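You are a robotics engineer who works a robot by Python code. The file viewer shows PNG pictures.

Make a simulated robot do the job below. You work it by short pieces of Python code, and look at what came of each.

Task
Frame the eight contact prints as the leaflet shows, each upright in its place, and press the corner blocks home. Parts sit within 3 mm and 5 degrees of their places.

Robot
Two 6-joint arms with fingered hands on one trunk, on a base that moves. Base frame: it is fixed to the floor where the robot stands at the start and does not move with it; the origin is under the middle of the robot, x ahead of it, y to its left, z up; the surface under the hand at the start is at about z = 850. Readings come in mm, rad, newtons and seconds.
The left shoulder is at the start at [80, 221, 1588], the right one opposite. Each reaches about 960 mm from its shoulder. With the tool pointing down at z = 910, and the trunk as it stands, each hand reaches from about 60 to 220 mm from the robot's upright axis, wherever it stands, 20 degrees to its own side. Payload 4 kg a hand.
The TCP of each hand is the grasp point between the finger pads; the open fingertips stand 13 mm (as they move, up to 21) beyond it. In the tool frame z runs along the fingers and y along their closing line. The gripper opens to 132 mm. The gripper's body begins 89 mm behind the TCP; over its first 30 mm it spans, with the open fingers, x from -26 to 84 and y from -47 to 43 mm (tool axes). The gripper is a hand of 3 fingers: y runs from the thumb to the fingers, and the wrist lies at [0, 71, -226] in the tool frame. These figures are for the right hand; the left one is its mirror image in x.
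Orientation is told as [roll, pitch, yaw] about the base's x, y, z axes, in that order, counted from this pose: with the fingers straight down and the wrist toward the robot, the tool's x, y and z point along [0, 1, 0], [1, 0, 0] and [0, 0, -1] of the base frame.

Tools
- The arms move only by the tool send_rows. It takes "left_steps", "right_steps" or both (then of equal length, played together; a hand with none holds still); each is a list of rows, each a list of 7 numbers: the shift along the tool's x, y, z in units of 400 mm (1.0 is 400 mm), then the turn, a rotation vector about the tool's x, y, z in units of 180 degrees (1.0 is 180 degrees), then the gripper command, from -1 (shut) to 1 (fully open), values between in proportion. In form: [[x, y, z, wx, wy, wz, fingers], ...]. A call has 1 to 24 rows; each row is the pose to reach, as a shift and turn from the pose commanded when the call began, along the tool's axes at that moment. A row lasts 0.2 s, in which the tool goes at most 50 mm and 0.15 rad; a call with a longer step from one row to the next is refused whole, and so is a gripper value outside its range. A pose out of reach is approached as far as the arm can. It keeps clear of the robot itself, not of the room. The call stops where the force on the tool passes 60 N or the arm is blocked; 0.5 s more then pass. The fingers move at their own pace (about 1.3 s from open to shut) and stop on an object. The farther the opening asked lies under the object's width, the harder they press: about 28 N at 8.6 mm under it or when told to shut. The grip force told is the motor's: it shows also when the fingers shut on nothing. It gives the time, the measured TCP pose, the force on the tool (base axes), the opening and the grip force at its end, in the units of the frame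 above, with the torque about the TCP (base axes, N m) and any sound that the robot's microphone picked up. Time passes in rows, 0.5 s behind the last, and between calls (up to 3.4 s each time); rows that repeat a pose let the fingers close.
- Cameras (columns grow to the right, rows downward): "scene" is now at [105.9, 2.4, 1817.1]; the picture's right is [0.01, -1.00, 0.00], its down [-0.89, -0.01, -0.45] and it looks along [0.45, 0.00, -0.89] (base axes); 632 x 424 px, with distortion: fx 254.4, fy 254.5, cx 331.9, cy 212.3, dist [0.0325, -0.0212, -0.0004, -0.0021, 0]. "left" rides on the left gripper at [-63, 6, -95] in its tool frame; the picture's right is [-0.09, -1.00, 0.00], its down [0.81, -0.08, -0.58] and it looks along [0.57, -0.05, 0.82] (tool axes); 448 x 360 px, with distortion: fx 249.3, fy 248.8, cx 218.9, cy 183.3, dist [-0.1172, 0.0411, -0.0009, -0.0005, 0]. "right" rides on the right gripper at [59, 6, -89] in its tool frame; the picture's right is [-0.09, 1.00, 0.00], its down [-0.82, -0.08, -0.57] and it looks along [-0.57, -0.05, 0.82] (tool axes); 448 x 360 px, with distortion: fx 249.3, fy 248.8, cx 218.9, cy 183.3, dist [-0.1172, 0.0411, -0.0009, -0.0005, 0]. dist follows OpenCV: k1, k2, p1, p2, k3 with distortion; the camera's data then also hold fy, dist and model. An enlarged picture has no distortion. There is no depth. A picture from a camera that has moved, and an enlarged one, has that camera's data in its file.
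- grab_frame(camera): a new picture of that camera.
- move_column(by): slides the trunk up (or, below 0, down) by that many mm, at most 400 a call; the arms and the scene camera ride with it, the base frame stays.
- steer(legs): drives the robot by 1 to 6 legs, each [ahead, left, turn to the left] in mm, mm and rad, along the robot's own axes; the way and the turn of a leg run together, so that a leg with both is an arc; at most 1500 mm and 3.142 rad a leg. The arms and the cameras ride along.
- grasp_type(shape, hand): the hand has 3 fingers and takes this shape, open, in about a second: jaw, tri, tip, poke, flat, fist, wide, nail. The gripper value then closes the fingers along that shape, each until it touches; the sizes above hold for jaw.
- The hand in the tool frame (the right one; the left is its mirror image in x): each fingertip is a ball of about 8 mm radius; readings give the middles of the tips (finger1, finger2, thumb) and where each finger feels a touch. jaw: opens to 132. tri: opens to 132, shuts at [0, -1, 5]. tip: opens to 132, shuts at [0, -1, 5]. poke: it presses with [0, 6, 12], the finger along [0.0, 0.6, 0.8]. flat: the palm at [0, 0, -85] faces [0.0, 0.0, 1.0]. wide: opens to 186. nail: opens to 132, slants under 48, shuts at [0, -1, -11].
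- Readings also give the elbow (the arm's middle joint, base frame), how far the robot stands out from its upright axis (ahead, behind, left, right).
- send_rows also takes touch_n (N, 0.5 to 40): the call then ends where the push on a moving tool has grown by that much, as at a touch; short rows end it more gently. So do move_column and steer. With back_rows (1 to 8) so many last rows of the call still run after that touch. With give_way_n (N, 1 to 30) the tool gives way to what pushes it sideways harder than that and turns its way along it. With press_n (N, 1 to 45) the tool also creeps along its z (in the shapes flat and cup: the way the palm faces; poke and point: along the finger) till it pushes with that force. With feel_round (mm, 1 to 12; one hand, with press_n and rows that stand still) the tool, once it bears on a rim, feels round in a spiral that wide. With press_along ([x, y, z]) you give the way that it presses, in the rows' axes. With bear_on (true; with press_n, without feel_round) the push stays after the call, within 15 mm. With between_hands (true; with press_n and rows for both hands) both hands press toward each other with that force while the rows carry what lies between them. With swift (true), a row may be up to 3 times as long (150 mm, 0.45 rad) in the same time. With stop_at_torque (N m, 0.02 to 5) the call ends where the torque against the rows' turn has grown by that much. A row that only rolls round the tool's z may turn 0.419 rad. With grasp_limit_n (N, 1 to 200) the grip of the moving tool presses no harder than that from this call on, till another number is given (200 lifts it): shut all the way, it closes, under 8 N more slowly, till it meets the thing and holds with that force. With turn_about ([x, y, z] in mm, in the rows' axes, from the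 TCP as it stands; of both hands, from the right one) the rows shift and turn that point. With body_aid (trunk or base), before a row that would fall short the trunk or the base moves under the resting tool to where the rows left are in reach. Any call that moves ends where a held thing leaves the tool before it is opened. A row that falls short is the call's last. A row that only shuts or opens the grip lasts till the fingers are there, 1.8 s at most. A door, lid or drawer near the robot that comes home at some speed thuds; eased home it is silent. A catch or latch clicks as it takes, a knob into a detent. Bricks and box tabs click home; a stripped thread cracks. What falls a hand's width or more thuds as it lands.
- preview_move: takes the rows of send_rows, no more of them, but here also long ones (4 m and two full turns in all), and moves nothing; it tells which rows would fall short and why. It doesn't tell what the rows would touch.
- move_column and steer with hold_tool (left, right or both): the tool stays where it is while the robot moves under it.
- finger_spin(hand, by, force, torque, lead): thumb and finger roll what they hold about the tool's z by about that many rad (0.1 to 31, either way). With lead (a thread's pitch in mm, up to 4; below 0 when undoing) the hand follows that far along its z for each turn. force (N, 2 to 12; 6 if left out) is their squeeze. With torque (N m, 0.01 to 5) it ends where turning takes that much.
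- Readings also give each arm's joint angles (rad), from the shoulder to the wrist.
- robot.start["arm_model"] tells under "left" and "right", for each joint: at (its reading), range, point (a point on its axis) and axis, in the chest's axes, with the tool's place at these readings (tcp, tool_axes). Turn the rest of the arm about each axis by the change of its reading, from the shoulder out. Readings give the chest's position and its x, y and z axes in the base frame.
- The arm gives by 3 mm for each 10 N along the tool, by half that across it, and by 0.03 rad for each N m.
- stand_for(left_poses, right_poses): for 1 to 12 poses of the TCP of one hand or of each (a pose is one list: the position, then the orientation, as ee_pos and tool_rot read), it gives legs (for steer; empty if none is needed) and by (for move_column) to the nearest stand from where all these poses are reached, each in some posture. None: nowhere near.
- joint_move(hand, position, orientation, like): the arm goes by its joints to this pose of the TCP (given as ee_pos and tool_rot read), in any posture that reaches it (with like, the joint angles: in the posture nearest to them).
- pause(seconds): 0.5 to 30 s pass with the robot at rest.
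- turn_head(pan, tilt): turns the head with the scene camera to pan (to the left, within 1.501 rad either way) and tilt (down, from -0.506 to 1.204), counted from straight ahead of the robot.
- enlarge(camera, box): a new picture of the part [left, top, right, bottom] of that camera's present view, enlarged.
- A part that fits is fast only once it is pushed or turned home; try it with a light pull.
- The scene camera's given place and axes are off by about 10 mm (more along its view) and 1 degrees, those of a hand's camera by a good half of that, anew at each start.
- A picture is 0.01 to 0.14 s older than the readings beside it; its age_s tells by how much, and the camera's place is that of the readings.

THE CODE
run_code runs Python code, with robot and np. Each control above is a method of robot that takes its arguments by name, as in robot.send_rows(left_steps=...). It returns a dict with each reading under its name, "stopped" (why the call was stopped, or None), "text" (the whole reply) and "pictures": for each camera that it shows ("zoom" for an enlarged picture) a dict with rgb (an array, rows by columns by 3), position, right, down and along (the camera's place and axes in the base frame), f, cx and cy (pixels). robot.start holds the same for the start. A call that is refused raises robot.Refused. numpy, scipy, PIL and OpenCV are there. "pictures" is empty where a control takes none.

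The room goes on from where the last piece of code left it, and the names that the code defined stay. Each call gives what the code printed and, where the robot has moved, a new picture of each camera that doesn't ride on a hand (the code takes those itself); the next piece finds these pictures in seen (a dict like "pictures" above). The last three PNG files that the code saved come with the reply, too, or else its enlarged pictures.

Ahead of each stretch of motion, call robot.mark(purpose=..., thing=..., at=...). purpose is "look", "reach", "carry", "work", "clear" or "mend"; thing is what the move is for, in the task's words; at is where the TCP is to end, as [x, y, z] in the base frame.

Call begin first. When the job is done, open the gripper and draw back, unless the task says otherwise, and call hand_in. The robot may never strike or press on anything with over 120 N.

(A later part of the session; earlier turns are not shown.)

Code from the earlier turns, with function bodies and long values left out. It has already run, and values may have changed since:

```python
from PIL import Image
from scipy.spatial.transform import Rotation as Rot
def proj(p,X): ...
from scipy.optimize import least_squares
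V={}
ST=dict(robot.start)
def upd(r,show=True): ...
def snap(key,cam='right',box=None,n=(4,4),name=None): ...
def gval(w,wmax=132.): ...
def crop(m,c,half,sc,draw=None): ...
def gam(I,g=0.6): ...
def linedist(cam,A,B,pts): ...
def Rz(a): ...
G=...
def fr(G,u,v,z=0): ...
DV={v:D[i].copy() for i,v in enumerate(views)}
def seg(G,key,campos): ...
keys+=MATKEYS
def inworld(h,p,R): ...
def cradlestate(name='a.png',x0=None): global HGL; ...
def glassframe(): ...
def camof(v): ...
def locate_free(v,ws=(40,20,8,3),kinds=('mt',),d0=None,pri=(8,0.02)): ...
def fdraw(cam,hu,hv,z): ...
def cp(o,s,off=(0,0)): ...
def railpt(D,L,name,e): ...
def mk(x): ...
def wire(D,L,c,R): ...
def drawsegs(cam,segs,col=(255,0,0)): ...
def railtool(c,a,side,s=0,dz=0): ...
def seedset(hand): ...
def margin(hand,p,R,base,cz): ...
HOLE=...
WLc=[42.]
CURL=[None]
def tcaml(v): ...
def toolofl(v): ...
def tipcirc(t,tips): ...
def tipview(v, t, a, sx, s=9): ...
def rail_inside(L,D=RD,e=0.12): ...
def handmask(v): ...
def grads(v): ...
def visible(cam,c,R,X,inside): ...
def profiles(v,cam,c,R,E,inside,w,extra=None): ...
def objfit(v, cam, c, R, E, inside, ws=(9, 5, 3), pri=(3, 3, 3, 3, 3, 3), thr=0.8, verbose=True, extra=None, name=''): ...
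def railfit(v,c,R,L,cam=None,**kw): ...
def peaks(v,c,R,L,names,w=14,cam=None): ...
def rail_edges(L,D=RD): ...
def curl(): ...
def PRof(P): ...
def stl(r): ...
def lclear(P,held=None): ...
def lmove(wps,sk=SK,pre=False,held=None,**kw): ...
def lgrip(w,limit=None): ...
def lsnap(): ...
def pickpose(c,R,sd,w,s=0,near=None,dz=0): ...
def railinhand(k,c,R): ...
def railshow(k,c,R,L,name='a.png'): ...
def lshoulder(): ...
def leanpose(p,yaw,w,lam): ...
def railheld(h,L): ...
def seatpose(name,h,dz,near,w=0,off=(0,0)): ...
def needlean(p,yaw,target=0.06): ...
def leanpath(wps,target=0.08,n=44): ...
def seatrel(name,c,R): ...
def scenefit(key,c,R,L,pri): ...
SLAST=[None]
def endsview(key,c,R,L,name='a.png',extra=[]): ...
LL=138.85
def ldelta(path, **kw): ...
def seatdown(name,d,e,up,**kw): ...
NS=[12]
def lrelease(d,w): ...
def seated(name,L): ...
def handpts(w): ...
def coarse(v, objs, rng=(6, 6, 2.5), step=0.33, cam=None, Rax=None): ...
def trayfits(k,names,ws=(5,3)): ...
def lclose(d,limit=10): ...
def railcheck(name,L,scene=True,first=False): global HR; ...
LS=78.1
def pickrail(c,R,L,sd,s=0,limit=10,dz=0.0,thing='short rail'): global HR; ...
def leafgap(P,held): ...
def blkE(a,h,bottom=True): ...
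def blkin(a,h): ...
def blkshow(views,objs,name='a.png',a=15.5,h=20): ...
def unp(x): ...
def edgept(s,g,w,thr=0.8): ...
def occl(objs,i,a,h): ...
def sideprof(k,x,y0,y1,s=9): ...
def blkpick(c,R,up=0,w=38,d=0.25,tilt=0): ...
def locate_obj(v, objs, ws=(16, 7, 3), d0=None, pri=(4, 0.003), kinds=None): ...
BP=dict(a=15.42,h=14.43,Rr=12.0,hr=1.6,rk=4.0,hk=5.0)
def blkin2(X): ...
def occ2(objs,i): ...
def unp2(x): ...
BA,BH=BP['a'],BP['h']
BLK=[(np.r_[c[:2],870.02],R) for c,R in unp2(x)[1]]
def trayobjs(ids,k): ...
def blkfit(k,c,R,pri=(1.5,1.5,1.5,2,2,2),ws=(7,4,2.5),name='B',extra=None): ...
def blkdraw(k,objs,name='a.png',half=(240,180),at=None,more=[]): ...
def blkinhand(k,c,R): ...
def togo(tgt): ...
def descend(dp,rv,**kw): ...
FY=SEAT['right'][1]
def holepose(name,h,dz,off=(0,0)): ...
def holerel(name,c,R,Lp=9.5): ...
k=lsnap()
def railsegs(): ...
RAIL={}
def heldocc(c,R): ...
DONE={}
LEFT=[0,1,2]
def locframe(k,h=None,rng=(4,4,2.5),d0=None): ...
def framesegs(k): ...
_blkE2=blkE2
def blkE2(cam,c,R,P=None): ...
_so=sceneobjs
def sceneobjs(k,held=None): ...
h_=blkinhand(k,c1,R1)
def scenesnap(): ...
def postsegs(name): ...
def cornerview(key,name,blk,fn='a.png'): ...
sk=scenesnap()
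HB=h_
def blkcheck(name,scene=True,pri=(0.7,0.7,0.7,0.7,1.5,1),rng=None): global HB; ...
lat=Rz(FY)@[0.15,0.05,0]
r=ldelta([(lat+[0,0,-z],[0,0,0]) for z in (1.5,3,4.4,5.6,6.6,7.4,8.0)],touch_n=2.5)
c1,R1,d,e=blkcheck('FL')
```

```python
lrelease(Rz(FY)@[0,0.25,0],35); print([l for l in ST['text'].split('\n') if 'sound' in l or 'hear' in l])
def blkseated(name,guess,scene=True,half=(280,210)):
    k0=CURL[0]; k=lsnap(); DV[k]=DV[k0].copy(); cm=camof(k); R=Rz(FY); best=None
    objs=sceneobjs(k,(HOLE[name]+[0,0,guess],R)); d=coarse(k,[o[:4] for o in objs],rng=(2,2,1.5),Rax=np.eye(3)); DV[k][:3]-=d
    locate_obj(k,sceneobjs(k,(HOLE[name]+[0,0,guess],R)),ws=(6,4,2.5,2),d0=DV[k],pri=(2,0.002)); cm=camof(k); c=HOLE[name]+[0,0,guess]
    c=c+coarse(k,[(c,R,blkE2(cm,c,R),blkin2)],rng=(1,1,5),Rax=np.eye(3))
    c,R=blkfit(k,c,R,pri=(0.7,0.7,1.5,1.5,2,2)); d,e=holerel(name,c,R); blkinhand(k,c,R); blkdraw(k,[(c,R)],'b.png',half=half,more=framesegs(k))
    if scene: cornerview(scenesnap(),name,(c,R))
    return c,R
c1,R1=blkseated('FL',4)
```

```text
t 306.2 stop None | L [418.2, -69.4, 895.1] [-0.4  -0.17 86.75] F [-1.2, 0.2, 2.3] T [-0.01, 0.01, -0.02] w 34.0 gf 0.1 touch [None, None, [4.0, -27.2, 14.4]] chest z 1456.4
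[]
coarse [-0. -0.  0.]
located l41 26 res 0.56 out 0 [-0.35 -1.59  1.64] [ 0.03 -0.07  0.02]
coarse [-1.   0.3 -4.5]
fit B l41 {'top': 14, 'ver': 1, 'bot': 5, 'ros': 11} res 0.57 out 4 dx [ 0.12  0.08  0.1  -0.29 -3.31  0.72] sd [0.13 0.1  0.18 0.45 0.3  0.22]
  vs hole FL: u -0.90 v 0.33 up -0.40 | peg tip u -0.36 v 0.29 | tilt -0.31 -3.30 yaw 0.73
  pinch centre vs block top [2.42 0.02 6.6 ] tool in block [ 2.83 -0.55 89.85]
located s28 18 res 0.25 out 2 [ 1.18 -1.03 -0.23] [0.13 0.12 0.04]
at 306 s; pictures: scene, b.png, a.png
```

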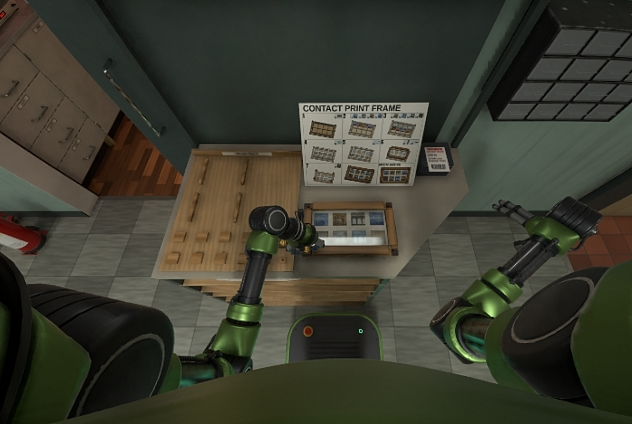

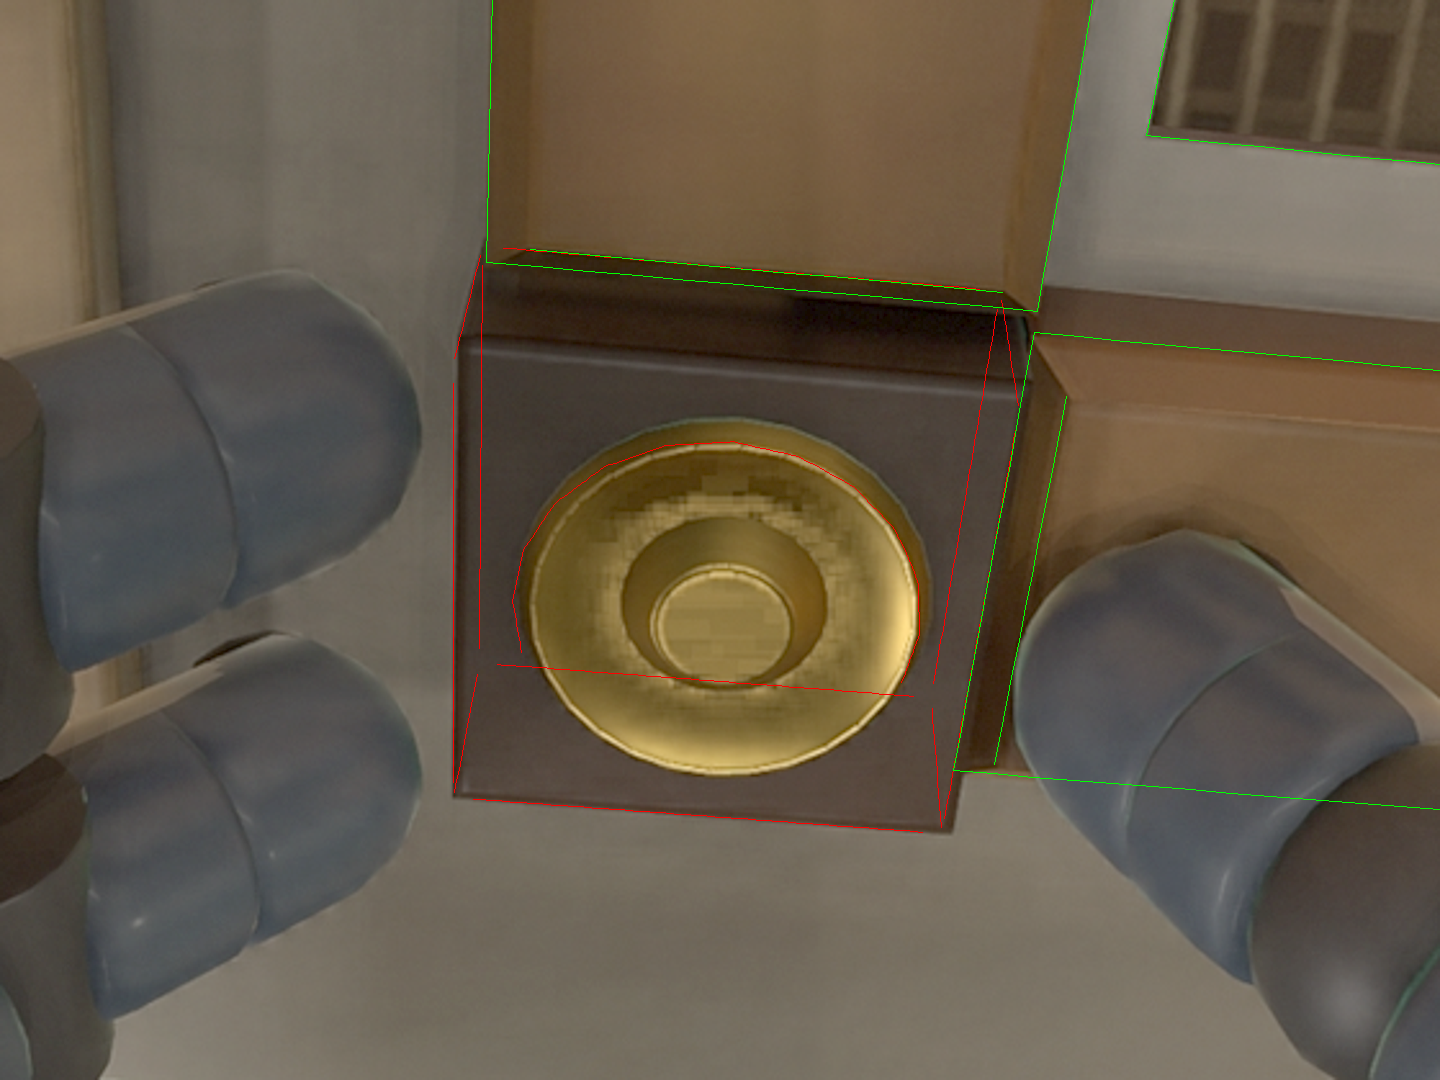

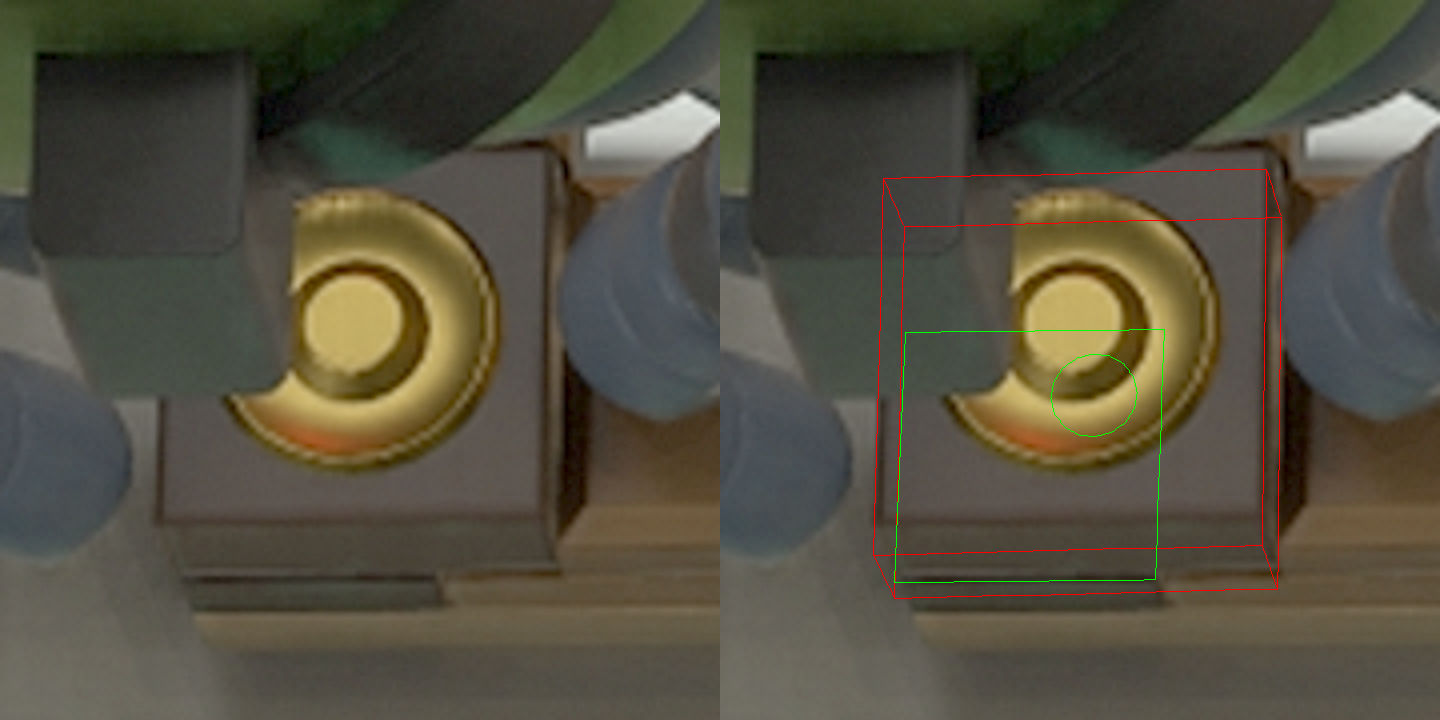

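```python
def railocc_all(cam,Xw):
    d=cam['position']-Xw; d/=np.linalg.norm(d,axis=1)[:,None]; Pn=Xw[:,None]+d[:,None]*np.arange(1,40,1.0)[None,:,None]; ok=np.ones(len(Xw),bool)
    for n_,(c,R) in RAIL.items(): ok&=~rail_inside(LS if n_ in('left','right') else LL,e=-0.6)((Pn-c)@R).any(1)
    return ok
def blkE3(cam,c,R):   # fewer, longer pieces for the scene camera
    E=[e for e in blkE(BA,BH) if e[2]!='ver']; E=[(A+(B-A)*f,A+(B-A)*(f+0.45),n_) for A,B,n_ in E for f in (0.04,0.51)]
    th=np.linspace(0,2*np.pi,13); U=np.c_[np.cos(th),np.sin(th)]*BP['Rr']/np.cos(np.pi/12)**0.6; o=R.T@(cam['position']-c)
    return E+[(np.r_[U[i],BH],np.r_[U[i+1],BH],'ros') for i in range(12)]
def blkjoint(views,c,R,pri=(0.6,0.6,2,1,1,2),ws=(5,3,2)):
    c0,R0=np.array(c,float),R.copy(); x=np.zeros(6); mk_=lambda y:(c0+y[:3],R0@Rot.from_rotvec(np.radians(y[3:])).as_matrix()); CM={v:camof(v) for v in views}
    for w in ws:
        c,R=mk_(x); em=[]; o2=occ2([(c,R)],0)
        for v in views:
            E=(blkE3 if v[0]=='s' else blkE2)(CM[v],c,R); ww=w*0.7 if v[0]=='s' else w
            for A,B,nm_,p,nn,s,g in profiles(v,CM[v],c,R,E,blkin2,ww,lambda cam,X:o2(cam,X)&railocc_all(cam,X)):
                e=edgept(s,g,ww)
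                if e: em.append((v,A,B,p+nn*e[0],e[1]))
        def res(y,raw=False):
            c,R=mk_(y); o=np.array([linedist(CM[v],c+R@A,c+R@B,p[None])[0] for v,A,B,p,_ in em])
            if raw: return o
            o=o/max(0.6,w/4); return np.r_[np.array([e[4] for e in em])*np.sign(o)*np.sqrt(2*np.log1p(o**2/2)),y/np.array(pri)]
        sol=least_squares(res,x,x_scale='jac'); x=sol.x
    o=res(x,True); print('joint',{v:sum(e[0]==v for e in em) for v in views},'res',round(1.48*np.median(abs(o)),2),'out',int((abs(o)>1.5).sum()),'sd',np.round(np.sqrt(np.diag(np.linalg.inv(sol.jac.T@sol.jac))),2)); return mk_(x)
k=CURL[0]
for g_ in (0,1.5,3):
    c1,R1=blkjoint([k,'s28'],HOLE['FL']+[0,0,g_],Rz(FY)); holerel('FL',c1,R1)
c1,R1=blkjoint([k,'s28'],HOLE['FL']+[0,0,1.5],Rz(FY)); blkinhand(k,c1,R1); blkdraw(k,[(c1,R1)],'b.png',half=(280,210),more=framesegs(k)); cornerview('s28','FL',(c1,R1))
```

```text
joint {'l41': 25, 's28': 19} res 0.61 out 2 sd [0.08 0.1  0.09 0.43 0.27 0.2 ]
  vs hole FL: u -0.01 v 0.22 up 0.99 | peg tip u -0.11 v 0.26 | tilt 0.25 0.58 yaw 0.57
joint {'l41': 25, 's28': 19} res 0.55 out 2 sd [0.08 0.1  0.09 0.4  0.26 0.2 ]
  vs hole FL: u 0.12 v 0.22 up 1.14 | peg tip u 0.15 v 0.29 | tilt 0.39 -0.15 yaw 0.38
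joint {'l41': 19, 's28': 20} res 0.71 out 10 sd [0.16 0.13 0.13 0.56 0.56 0.25]
  vs hole FL: u -0.60 v 0.14 up 3.25 | peg tip u -0.63 v 0.28 | tilt 0.87 0.20 yaw 0.55
joint {'l41': 25, 's28': 19} res 0.55 out 2 sd [0.08 0.1  0.09 0.4  0.26 0.2 ]
  pinch centre vs block top [0.23 0.38 5.16] tool in block [-0.33  0.15 90.21]
at 306 s; pictures: b.png, a.png
```

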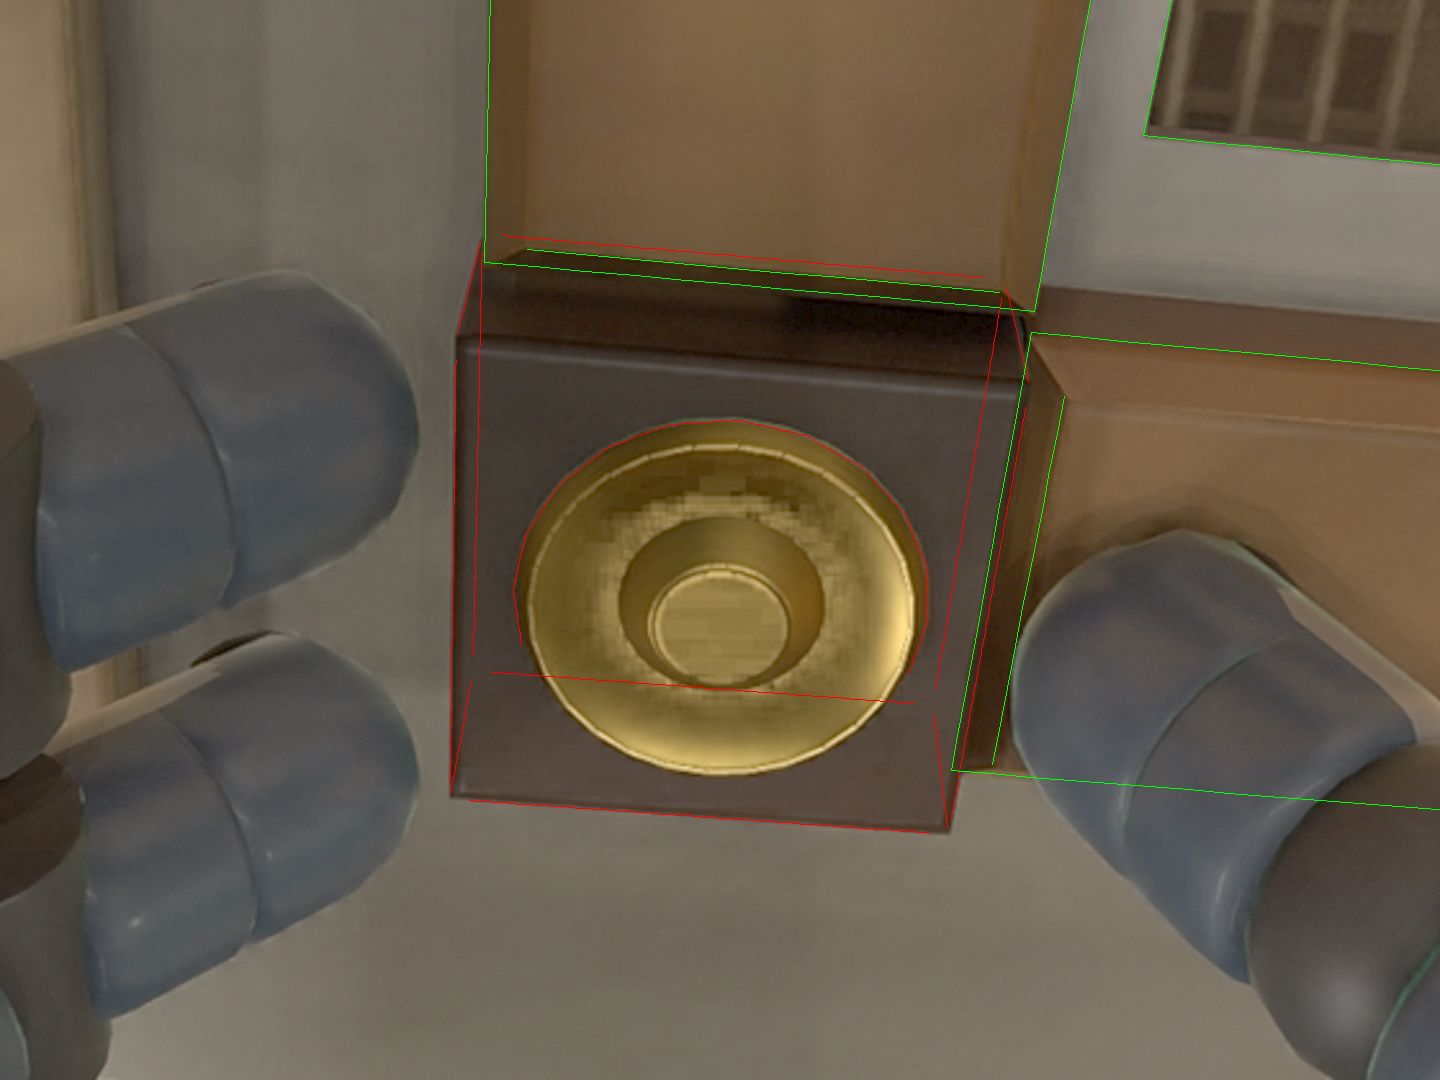

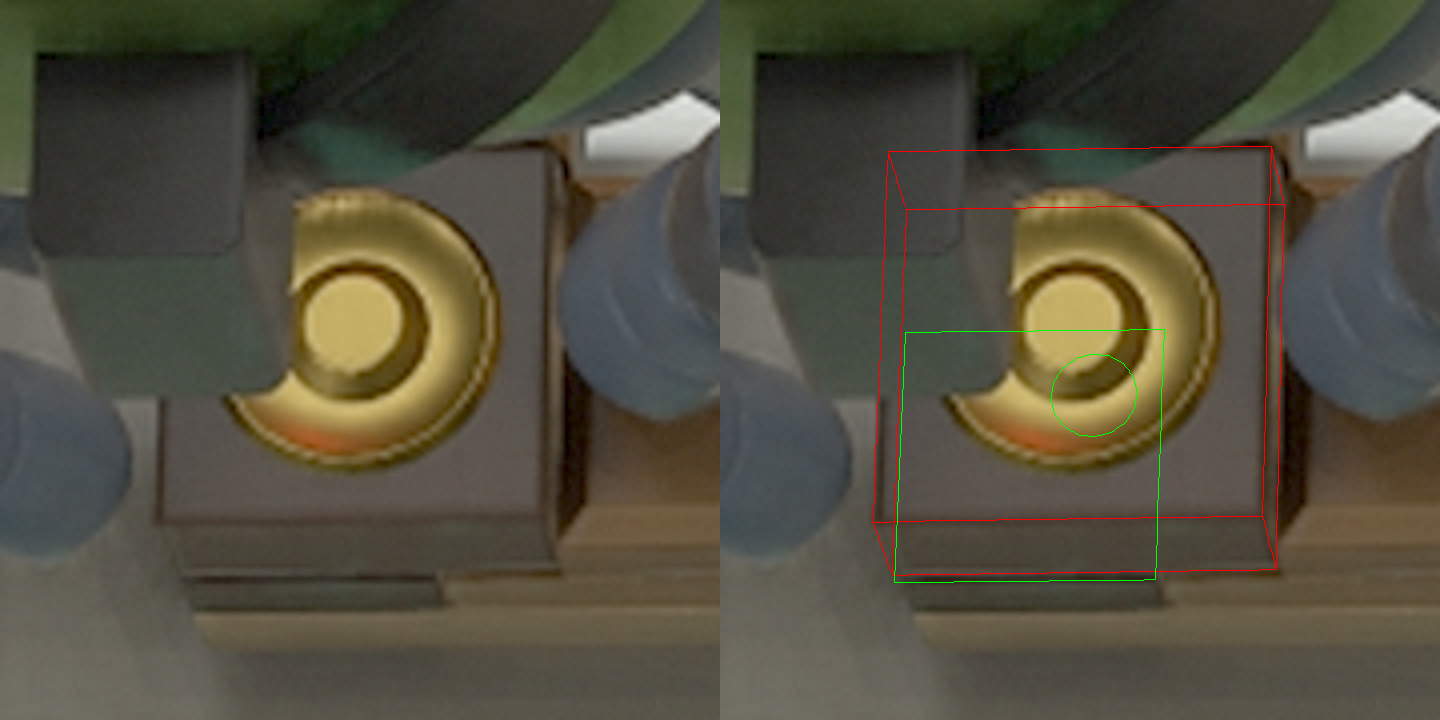

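```python
def sounds(r): return [l for l in r['text'].split('\n') if any(s in l.lower() for s in ('sound','hear','click','thud','snap'))]
def blkpress(name,c,R,F=20,n=8,label=''):
    p,Rt=toolofl(CURL[0]); top=c+R[:,2]*BH; tgt=top+[0,0,16.0]-Rt@[0,-0.6,3.9]; d=tgt-p
    robot.mark(purpose='work',thing='press %s home'%label,at=[float(a) for a in tgt-[0,0,5]])
    rows=[[*map(float,Rt.T@np.r_[d[:2]*a_,d[2]*b_]/400),0,0,0,gval(w,132.)] for a_,b_,w in [(0,0.4,WLc[0]),(0.5,0.85,WLc[0]-5),(1,1,16),(1,1,0)]]
    r=upd(robot.send_rows(left_steps=rows,grasp_limit_n=200),False); WLc[0]=0; stl(r); print(ST['left_fingertips'])
    if r['stopped']: return r
    r=upd(robot.send_rows(left_steps=[[0,0,0,0,0,0,-1.0]]*n,press_n=F),False); stl(r); print(ST['left_fingertips'],sounds(r)); return r
r=blkpress('FL',c1,R1,label='corner block 1'); print(r['text'])
k=lsnap(); locframe(k,None,rng=(2,2,2),d0=DV['l41']); sk=scenesnap()
c2,R2=blkjoint([k,sk],HOLE['FL']+[0,0,0.5],Rz(FY)); holerel('FL',c2,R2); blkinhand(k,c2,R2); blkdraw(k,[(c2,R2)],'b.png',half=(280,210),more=framesegs(k)); cornerview(sk,'FL',(c2,R2))
```

```text
t 308.6 stop None | L [417.9, -70.5, 907.7] [-0.4  -0.17 86.75] F [0.0, -0.4, -0.5] T [-0.04, 0.01, 0.04] w 0.0 gf 27.7 touch None chest z 1456.4
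[[-11.8, 0.7, 2.7], [11.9, 0.2, 3.8], [-0.3, 0.7, 0.1]]
t 310.3 stop None | L [417.8, -68.5, 897.6] [-0.52 -0.06 86.69] F [-3.2, 5.5, 19.5] T [0.02, 0.11, -0.02] w 0.0 gf 27.9 touch None chest z 1456.2
    ['heard: snap']
[[-11.9, -1.2, 2.6], [11.5, -0.3, 2.3], [0.2, 0.7, 0.8]] ['heard: snap']
time: 310.3
left_ee_pos: [417.8, -68.5, 897.6]
left_tool_rot: [-0.009, -0.001, 1.513]
left_contact_force: [-3.2, 5.5, 19.5]
left_mean force: [-1.75, 3.86, 13.62]
left_wrist_torque: [0.02, 0.11, -0.02]
left_gripper_width: 0.0
left_grip_force: 27.9
left_shape: jaw
left_fingertips: [[-11.9, -1.2, 2.6], [11.5, -0.3, 2.3], [0.2, 0.7, 0.8]]
left_joint angles: [-0.195, -0.225, 0.0, 2.023, 0.677, -1.607, 1.869]
left_elbow: [90.6, 95.2, 1081.7]
right_ee_pos: [422.8, -712.6, 961.4]
right_tool_rot: [-0.337, -0.528, 0.628]
right_contact_force: [0.0, -0.6, 0.5]
right_mean force: [-0.19, -0.35, -0.05]
right_wrist_torque: [-0.03, -0.02, 0.01]
right_gripper_width: 131.1
right_grip_force: 0.1
right_shape: jaw
right_fingertips: [[11.6, 73.6, 5.3], [-11.8, 74.2, 5.7], [-0.1, -75.5, 4.2]]
right_joint angles: [0.857, 0.082, 0.0, 1.88, -0.199, -1.702, -1.412]
right_elbow: [144.3, -416.0, 1085.1]
left joints allow a turn about the tool's z of: [0.524, -1.047]
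trunk travel left (down, up): [-709.0, 131.0]
robot x, y, heading: [41.3, -133.7, -0.073]
stands out: [496.0, 290.0, 304.0, 605.0]
chest position: [38.8, -135.0, 1456.2]
chest axes: [[0.9974, -0.0717, 0.0004], [0.0717, 0.9974, 0.0004], [-0.0004, -0.0003, 1.0]]
head pan, tilt: [0.007, 1.098]
heard: snap
coarse [-0.3  1.6 -1. ]
located l42 30 res 0.66 out 3 [-0.07 -3.2   2.35] [-0.04 -0.08 -0.03]
located s29 18 res 0.27 out 2 [ 1.26 -0.98 -0.2 ] [0.13 0.13 0.04]
joint {'l42': 5, 's29': 13} res 0.64 out 3 sd [0.19 0.19 0.24 0.79 0.7  0.49]
  vs hole FL: u 0.14 v 0.20 up 0.31 | peg tip u 0.18 v 0.09 | tilt -0.63 -0.20 yaw 0.01
  pinch centre vs block top [-0.01  0.97  6.67] tool in block [-0.44 -0.7  90.51]
at 310 s; pictures: scene, b.png, a.png
```

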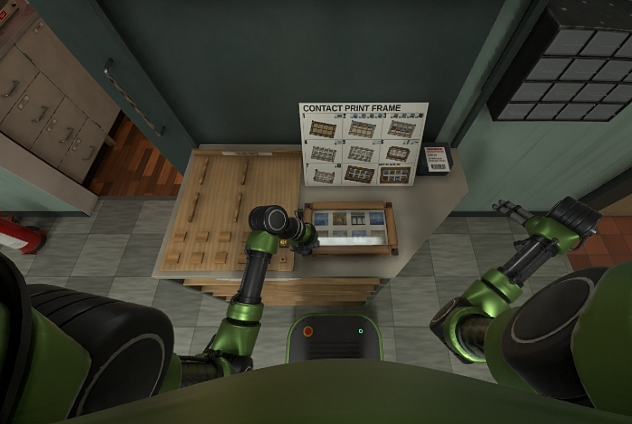

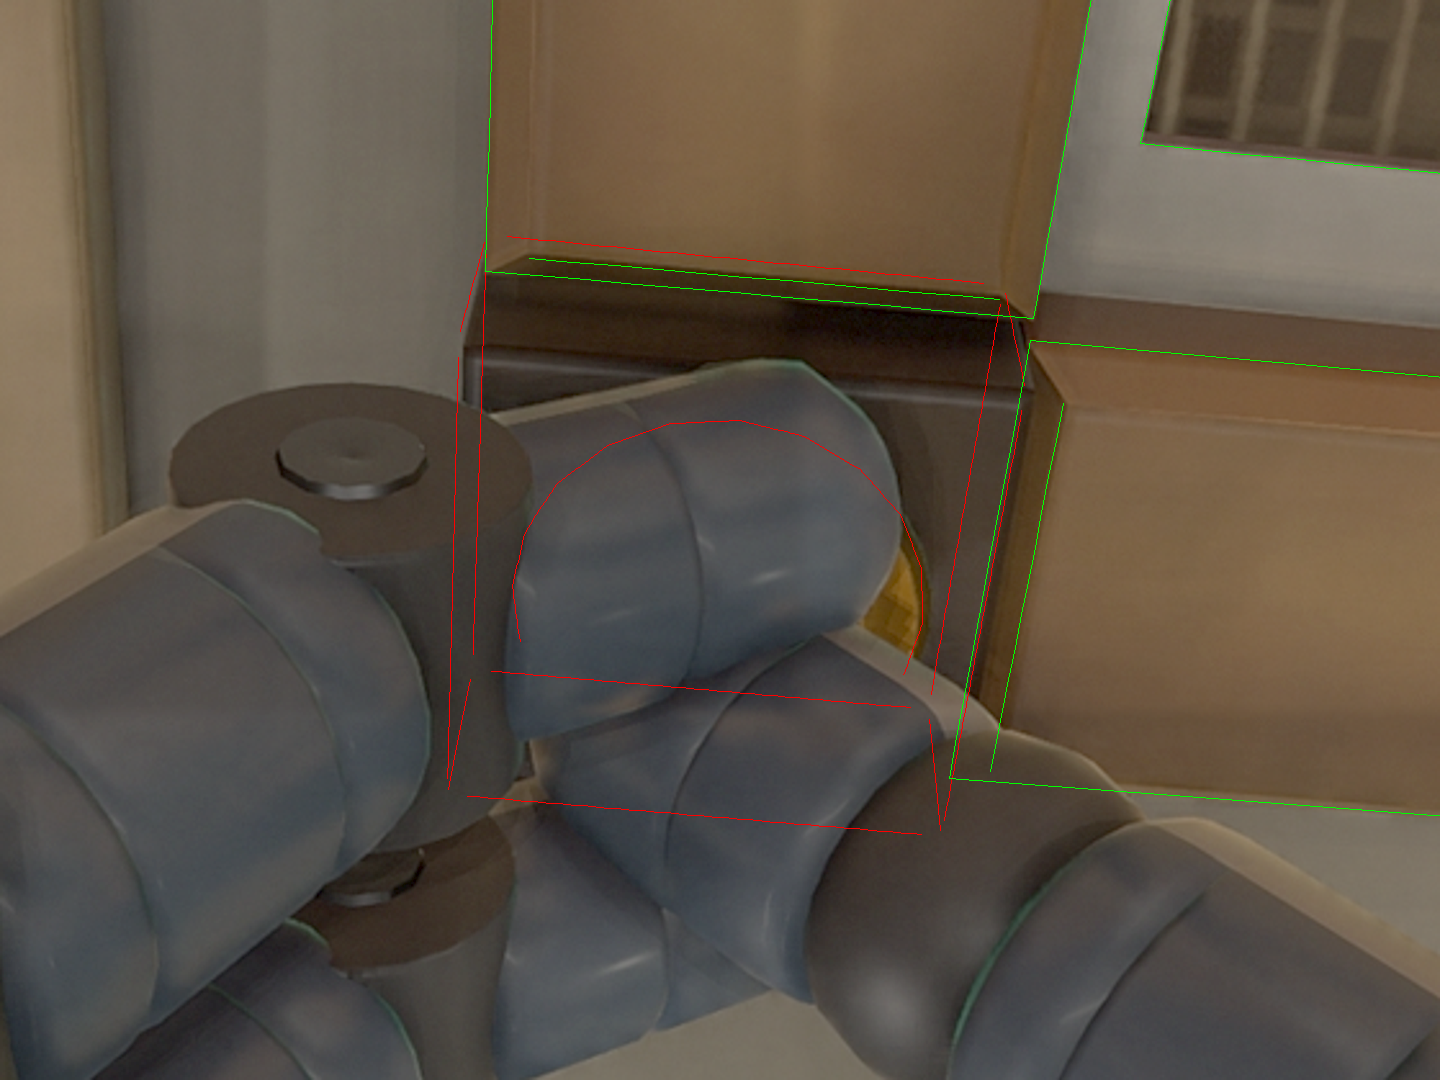

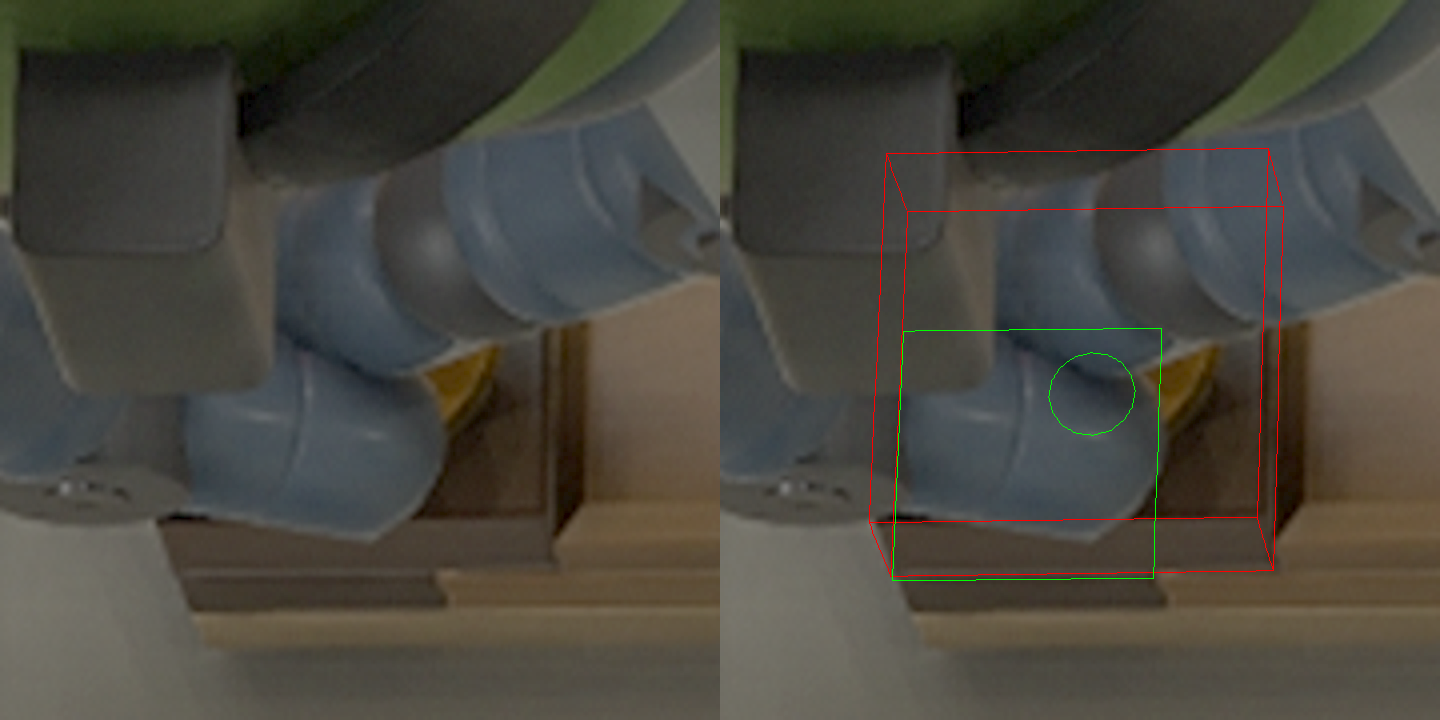

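```python
DONE['FL']=(HOLE['FL']+[0,0,0],Rz(FY))
def toblock(i,label,zc=None,pre=False):
    c0=curl(); c0[2]-=4; hv=blkpick(*BLK[i],up=27,d=0.5); D=np.linalg.norm(hv[:2]-c0[:2]); zc=zc or (926 if D<200 else 934)
    w1=np.array(c0); w1[2]+=20; w1[6]=0
    f1=min(0.35,45/D); w2=np.r_[c0[:2]+f1*(hv[:2]-c0[:2]),zc,c0[3:6]+f1*(hv[3:6]-c0[3:6]),24]
    f2=1-min(0.25,30/D); w3=np.r_[c0[:2]+f2*(hv[:2]-c0[:2]),zc-2,hv[3:]]
    WP=[c0,w1,w2,w3,hv]
    if pre: P=lmove(WP,pre=True); print(np.round(P[:,[0,1,2,6]])); return
    robot.mark(purpose='reach',thing=label,at=[float(a) for a in hv[:3]]); lmove(WP); return trayfix(i,first=True)
def trayfix(i,first=False):
    k0=CURL[0]; k=lsnap(); DV[k]=np.array([-0.5,-2.3,1.3,0,0,0.]) if first else DV[k0].copy()
    d=coarse(k,[o[:4] for o in trayobjs(LEFT,k)],rng=(4,4,2.5) if first else (2,2,1.5),Rax=np.eye(3)); DV[k][:3]-=d
    locate_obj(k,trayobjs(LEFT,k),ws=(5,3,2),d0=DV[k],pri=(3,0.002))
    c,R=blkfit(k,*BLK[i],pri=(1,1,0.5,0.3,0.3,1.5),ws=(5,3,2)); h=blkinhand(k,c,R); blkdraw(k,[(c,R)],half=(320,240)); return c,R,h
toblock(0,'corner block 2',pre=True)
```

```text
[7] step 27.4 0.014 
 margin [0.39, 0.35, 0.28, 0.21, 0.18, 0.17, 0.17] 
 clear [1, 14, 24, 19, 15, 11, 9] 
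 q [ 0.07 -0.14  0.    1.99  0.73 -1.84  1.7 ] every row is in reach
[[418. -68. 899.   0.]
 [419. -65. 912.   2.]
 [427. -48. 923.  18.]
 [438. -23. 925.  33.]
 [445.  -5. 921.  38.]
 [449.   4. 916.  38.]
 [451.   7. 915.  38.]]
at 310 s; pictures: scene
```

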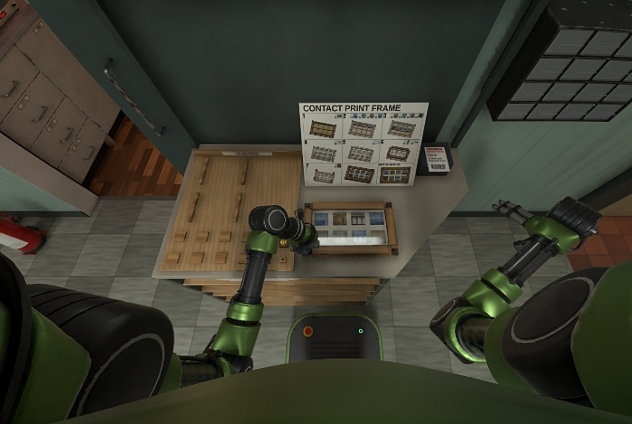

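```python
c,R,HB0=toblock(0,'corner block 2'); dp,rv=togo(blkpick(c,R,d=0.3))
sk=scenesnap(); c2,R2=blkjoint([sk],HOLE['FL']+[0,0,0.2],Rz(FY),pri=(0.6,0.6,0.3,0.5,0.5,2)); holerel('FL',c2,R2); cornerview(sk,'FL',(c2,R2),'b.png')
```

```text
t 312.2 stop None | L [451.8, 4.7, 910.4] [ 0.46  0.06 85.26] F [-0.5, 0.8, -0.1] T [-0.01, 0.0, -0.01] w 37.8 gf 0.1 touch None chest z 1454.9
coarse [-1.4 -0.7 -2. ]
located l43 57 res 0.67 out 4 [ 0.33 -1.84  3.11] [ 0.06 -0.15 -0.01]
fit B l43 {'top': 15, 'ver': 2, 'bot': 5, 'ros': 13} res 0.55 out 0 dx [ 0.09 -0.02  0.19 -0.11  0.09 -0.04] sd [0.12 0.07 0.18 0.26 0.21 0.21]
  pinch centre vs block top [ 0.4  -0.86 23.59] tool in block [ 0.26 -0.08 90.12]
to go [ -0.41   0.82 -23.89] [ 0.   -0.35 -0.12]
located s30 17 res 0.23 out 0 [ 1.75 -0.83 -0.09] [0.11 0.16 0.04]
joint {'s30': 22} res 1.03 out 1 sd [0.15 0.14 0.29 0.47 0.43 0.63]
  vs hole FL: u 0.07 v -0.07 up 0.14 | peg tip u -0.00 v -0.07 | tilt -0.03 0.43 yaw 0.39
at 312 s; pictures: scene, a.png, b.png
```

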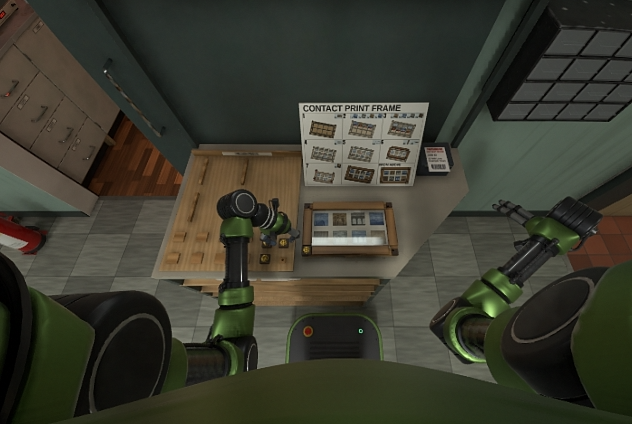

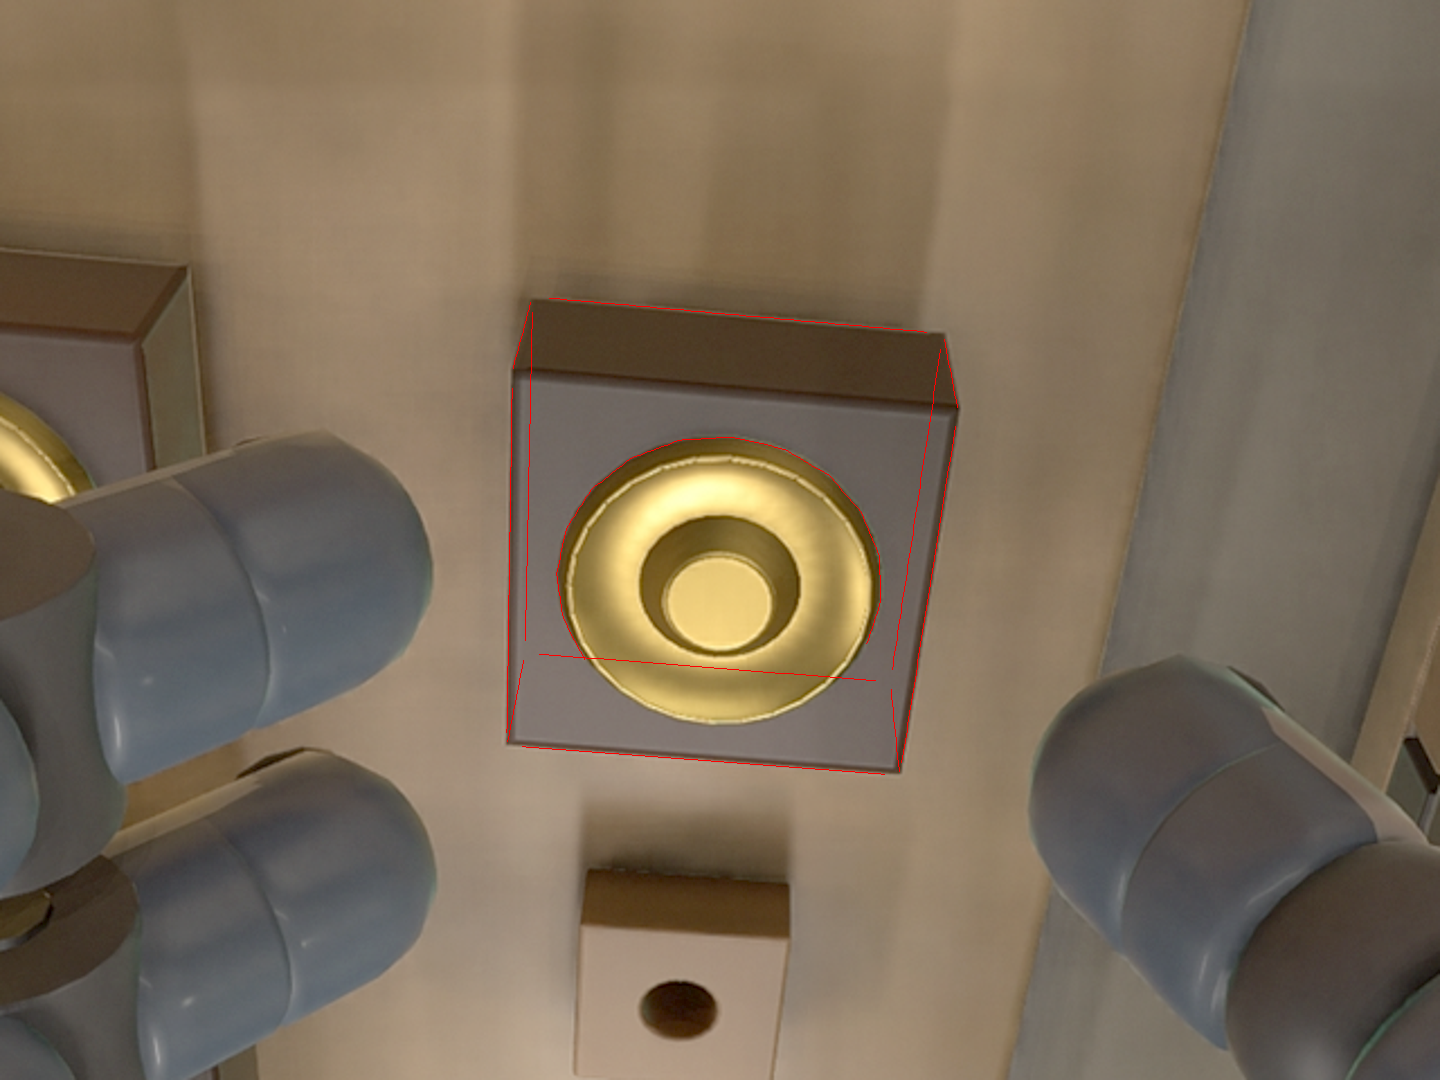

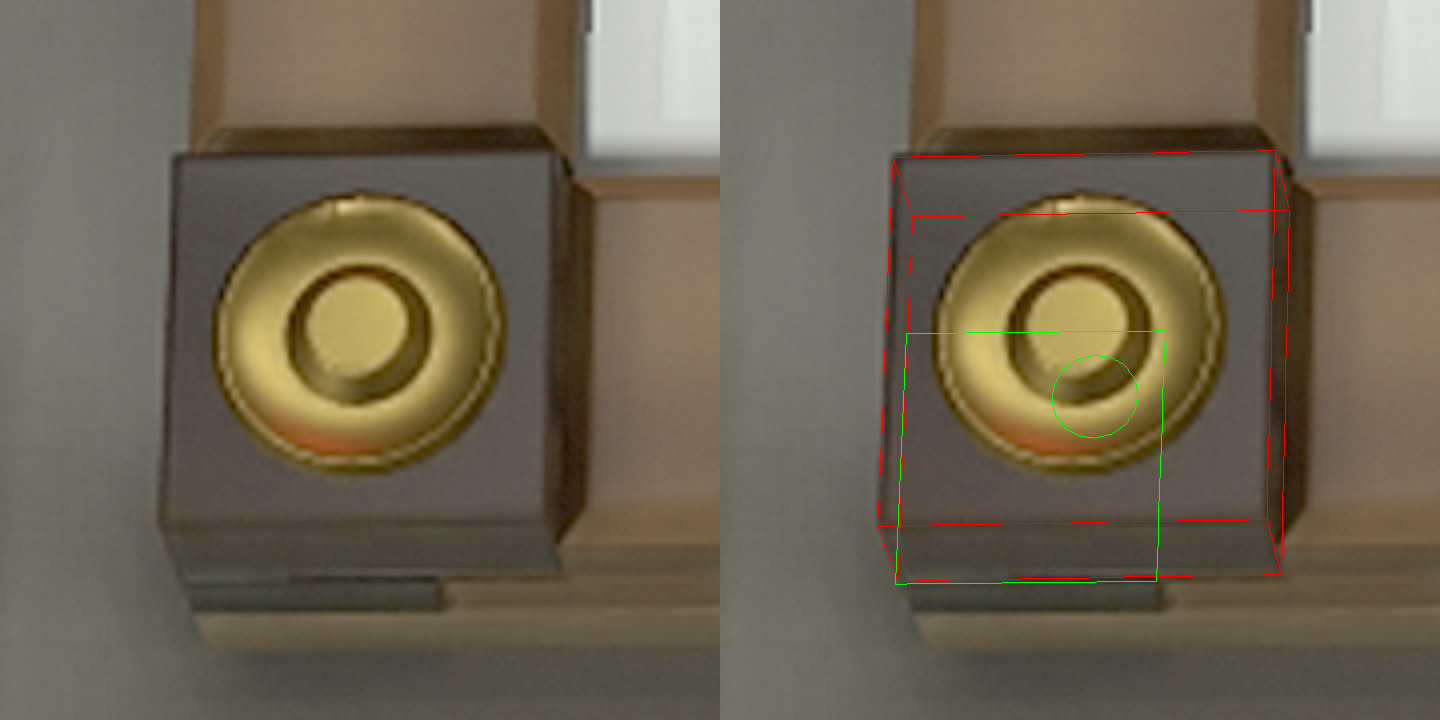

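```python
def blkgrip(i,c,R,label,d=0.3,tilt=0):
    global HB
    tg=blkpick(c,R,d=d,tilt=tilt); dp,rv=togo(tg); robot.mark(purpose='reach',thing=label,at=[float(a) for a in tg[:3]]); Rt=toolofl(CURL[0])[1]
    row=lambda a_,b_,w:[float(x) for x in np.r_[Rt.T@np.r_[dp[:2]*a_,dp[2]*b_]/400,Rt.T@rv*a_/180,gval(w,132.)]]
    r=upd(robot.send_rows(left_steps=[row(a_,b_,38) for a_,b_ in [(0.6,0.13),(1,0.38),(1,0.68),(1,0.9),(1,0.98),(1,1)]]+[row(1,1,0)],grasp_limit_n=10),False); WLc[0]=0; stl(r)
    k0=CURL[0]; k=lsnap(); DV[k]=DV[k0].copy(); dd=coarse(k,[o[:4] for o in trayobjs(LEFT,k)],rng=(2.5,2.5,2),Rax=np.eye(3)); DV[k][:3]-=dd
    locate_obj(k,trayobjs(LEFT,k),ws=(5,3,2),d0=DV[k],pri=(3,0.001))
    c1,R1=blkfit(k,c,R,pri=(1,1,0.7,0.4,0.6,1.5),ws=(6,4,2.5)); HB=blkinhand(k,c1,R1); blkdraw(k,[(c1,R1)],half=(320,240)); LEFT.remove(i); return c1,R1
c1,R1=blkgrip(0,c,R,'corner block 2')
SKB=dict(v0=4,v1=3,acc=7,v=44)
def carrypath(name,zc=38):
    c0=curl(); hv=holepose(name,HB,14.5); D=np.linalg.norm(hv[:2]-c0[:2]); mix=lambda f:np.r_[c0[:2]+f*(hv[:2]-c0[:2]),0,c0[3:6]+f*(hv[3:6]-c0[3:6]),0]
    w1=np.array(c0); w1[2]+=24; w2=mix(14/D); w2[2]=c0[2]+zc; w3=mix(1-30/D); w3[2]=c0[2]+zc-2; w4=mix(1-3/D); w4[2]=hv[2]+8
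    return [c0,w1,w2,w3,w4,hv]
def heldpts(): 
    Rh=Rot.from_rotvec(HB[3:]).as_matrix(); return HB[:3]+np.array([[a*BA,b*BA,0] for a in(-1,1) for b in(-1,1)]+[[0,0,-10.5]])@Rh.T
WP=carrypath('BL'); P=lmove(WP,sk=SKB,pre=True,held=heldpts()); print(np.round(P[:,:3]-WP[0][:3],1)); print(leafgap(P,heldpts()))
```

```text
to go [ -0.41   0.82 -23.89] [ 0.   -0.35 -0.12]
t 314.8 stop None | L [448.9, 5.5, 887.3] [-0.06 -0.17 85.14] F [0.2, 0.2, 0.4] T [0.03, 0.01, 0.0] w 28.2 gf 9.9 touch [[-12.2, 15.6, 5.5], [12.4, 16.6, 4.8], [0.5, -15.0, 4.7]] chest z 1454.9
coarse [1.1 0.1 1.5]
located l44 41 res 0.52 out 5 [-0.61 -1.84  1.7 ] [ 0.05 -0.02  0.09]
fit B l44 {'top': 6, 'ver': 1, 'bot': 5, 'ros': 11} res 0.28 out 1 dx [ 0.17 -0.06  0.59 -0.19  0.21 -0.68] sd [0.15 0.11 0.2  0.35 0.23 0.33]
  pinch centre vs block top [-0.25 -0.33 -0.9 ] tool in block [-0.3  -0.45 90.95]
[11] step 35.0 0.007 
 margin [0.22, 0.2, 0.17, 0.17, 0.2, 0.25, 0.28, 0.31, 0.35, 0.37, 0.38] 
 clear [-27, -16, -1, 8, 18, 24, 12, 8, 2, -5, -8] 
 q [-0.12  0.23  0.    1.54  0.68 -1.63  1.81] every row is in reach
[[  0.    0.    3.7]
 [  0.    0.   13.8]
 [  4.5  -2.9  29.2]
 [ 21.6 -13.9  37.8]
 [ 46.4 -29.9  37.3]
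 [ 75.8 -48.9  36.7]
 [ 99.8 -64.3  36.2]
 [117.9 -76.   31.8]
 [130.  -83.8  25.6]
 [134.7 -86.8  18.6]
 [135.5 -87.4  16. ]]
[199 203 206 193 169 141 119 100  86  78  76]
at 315 s; pictures: scene, a.png
```

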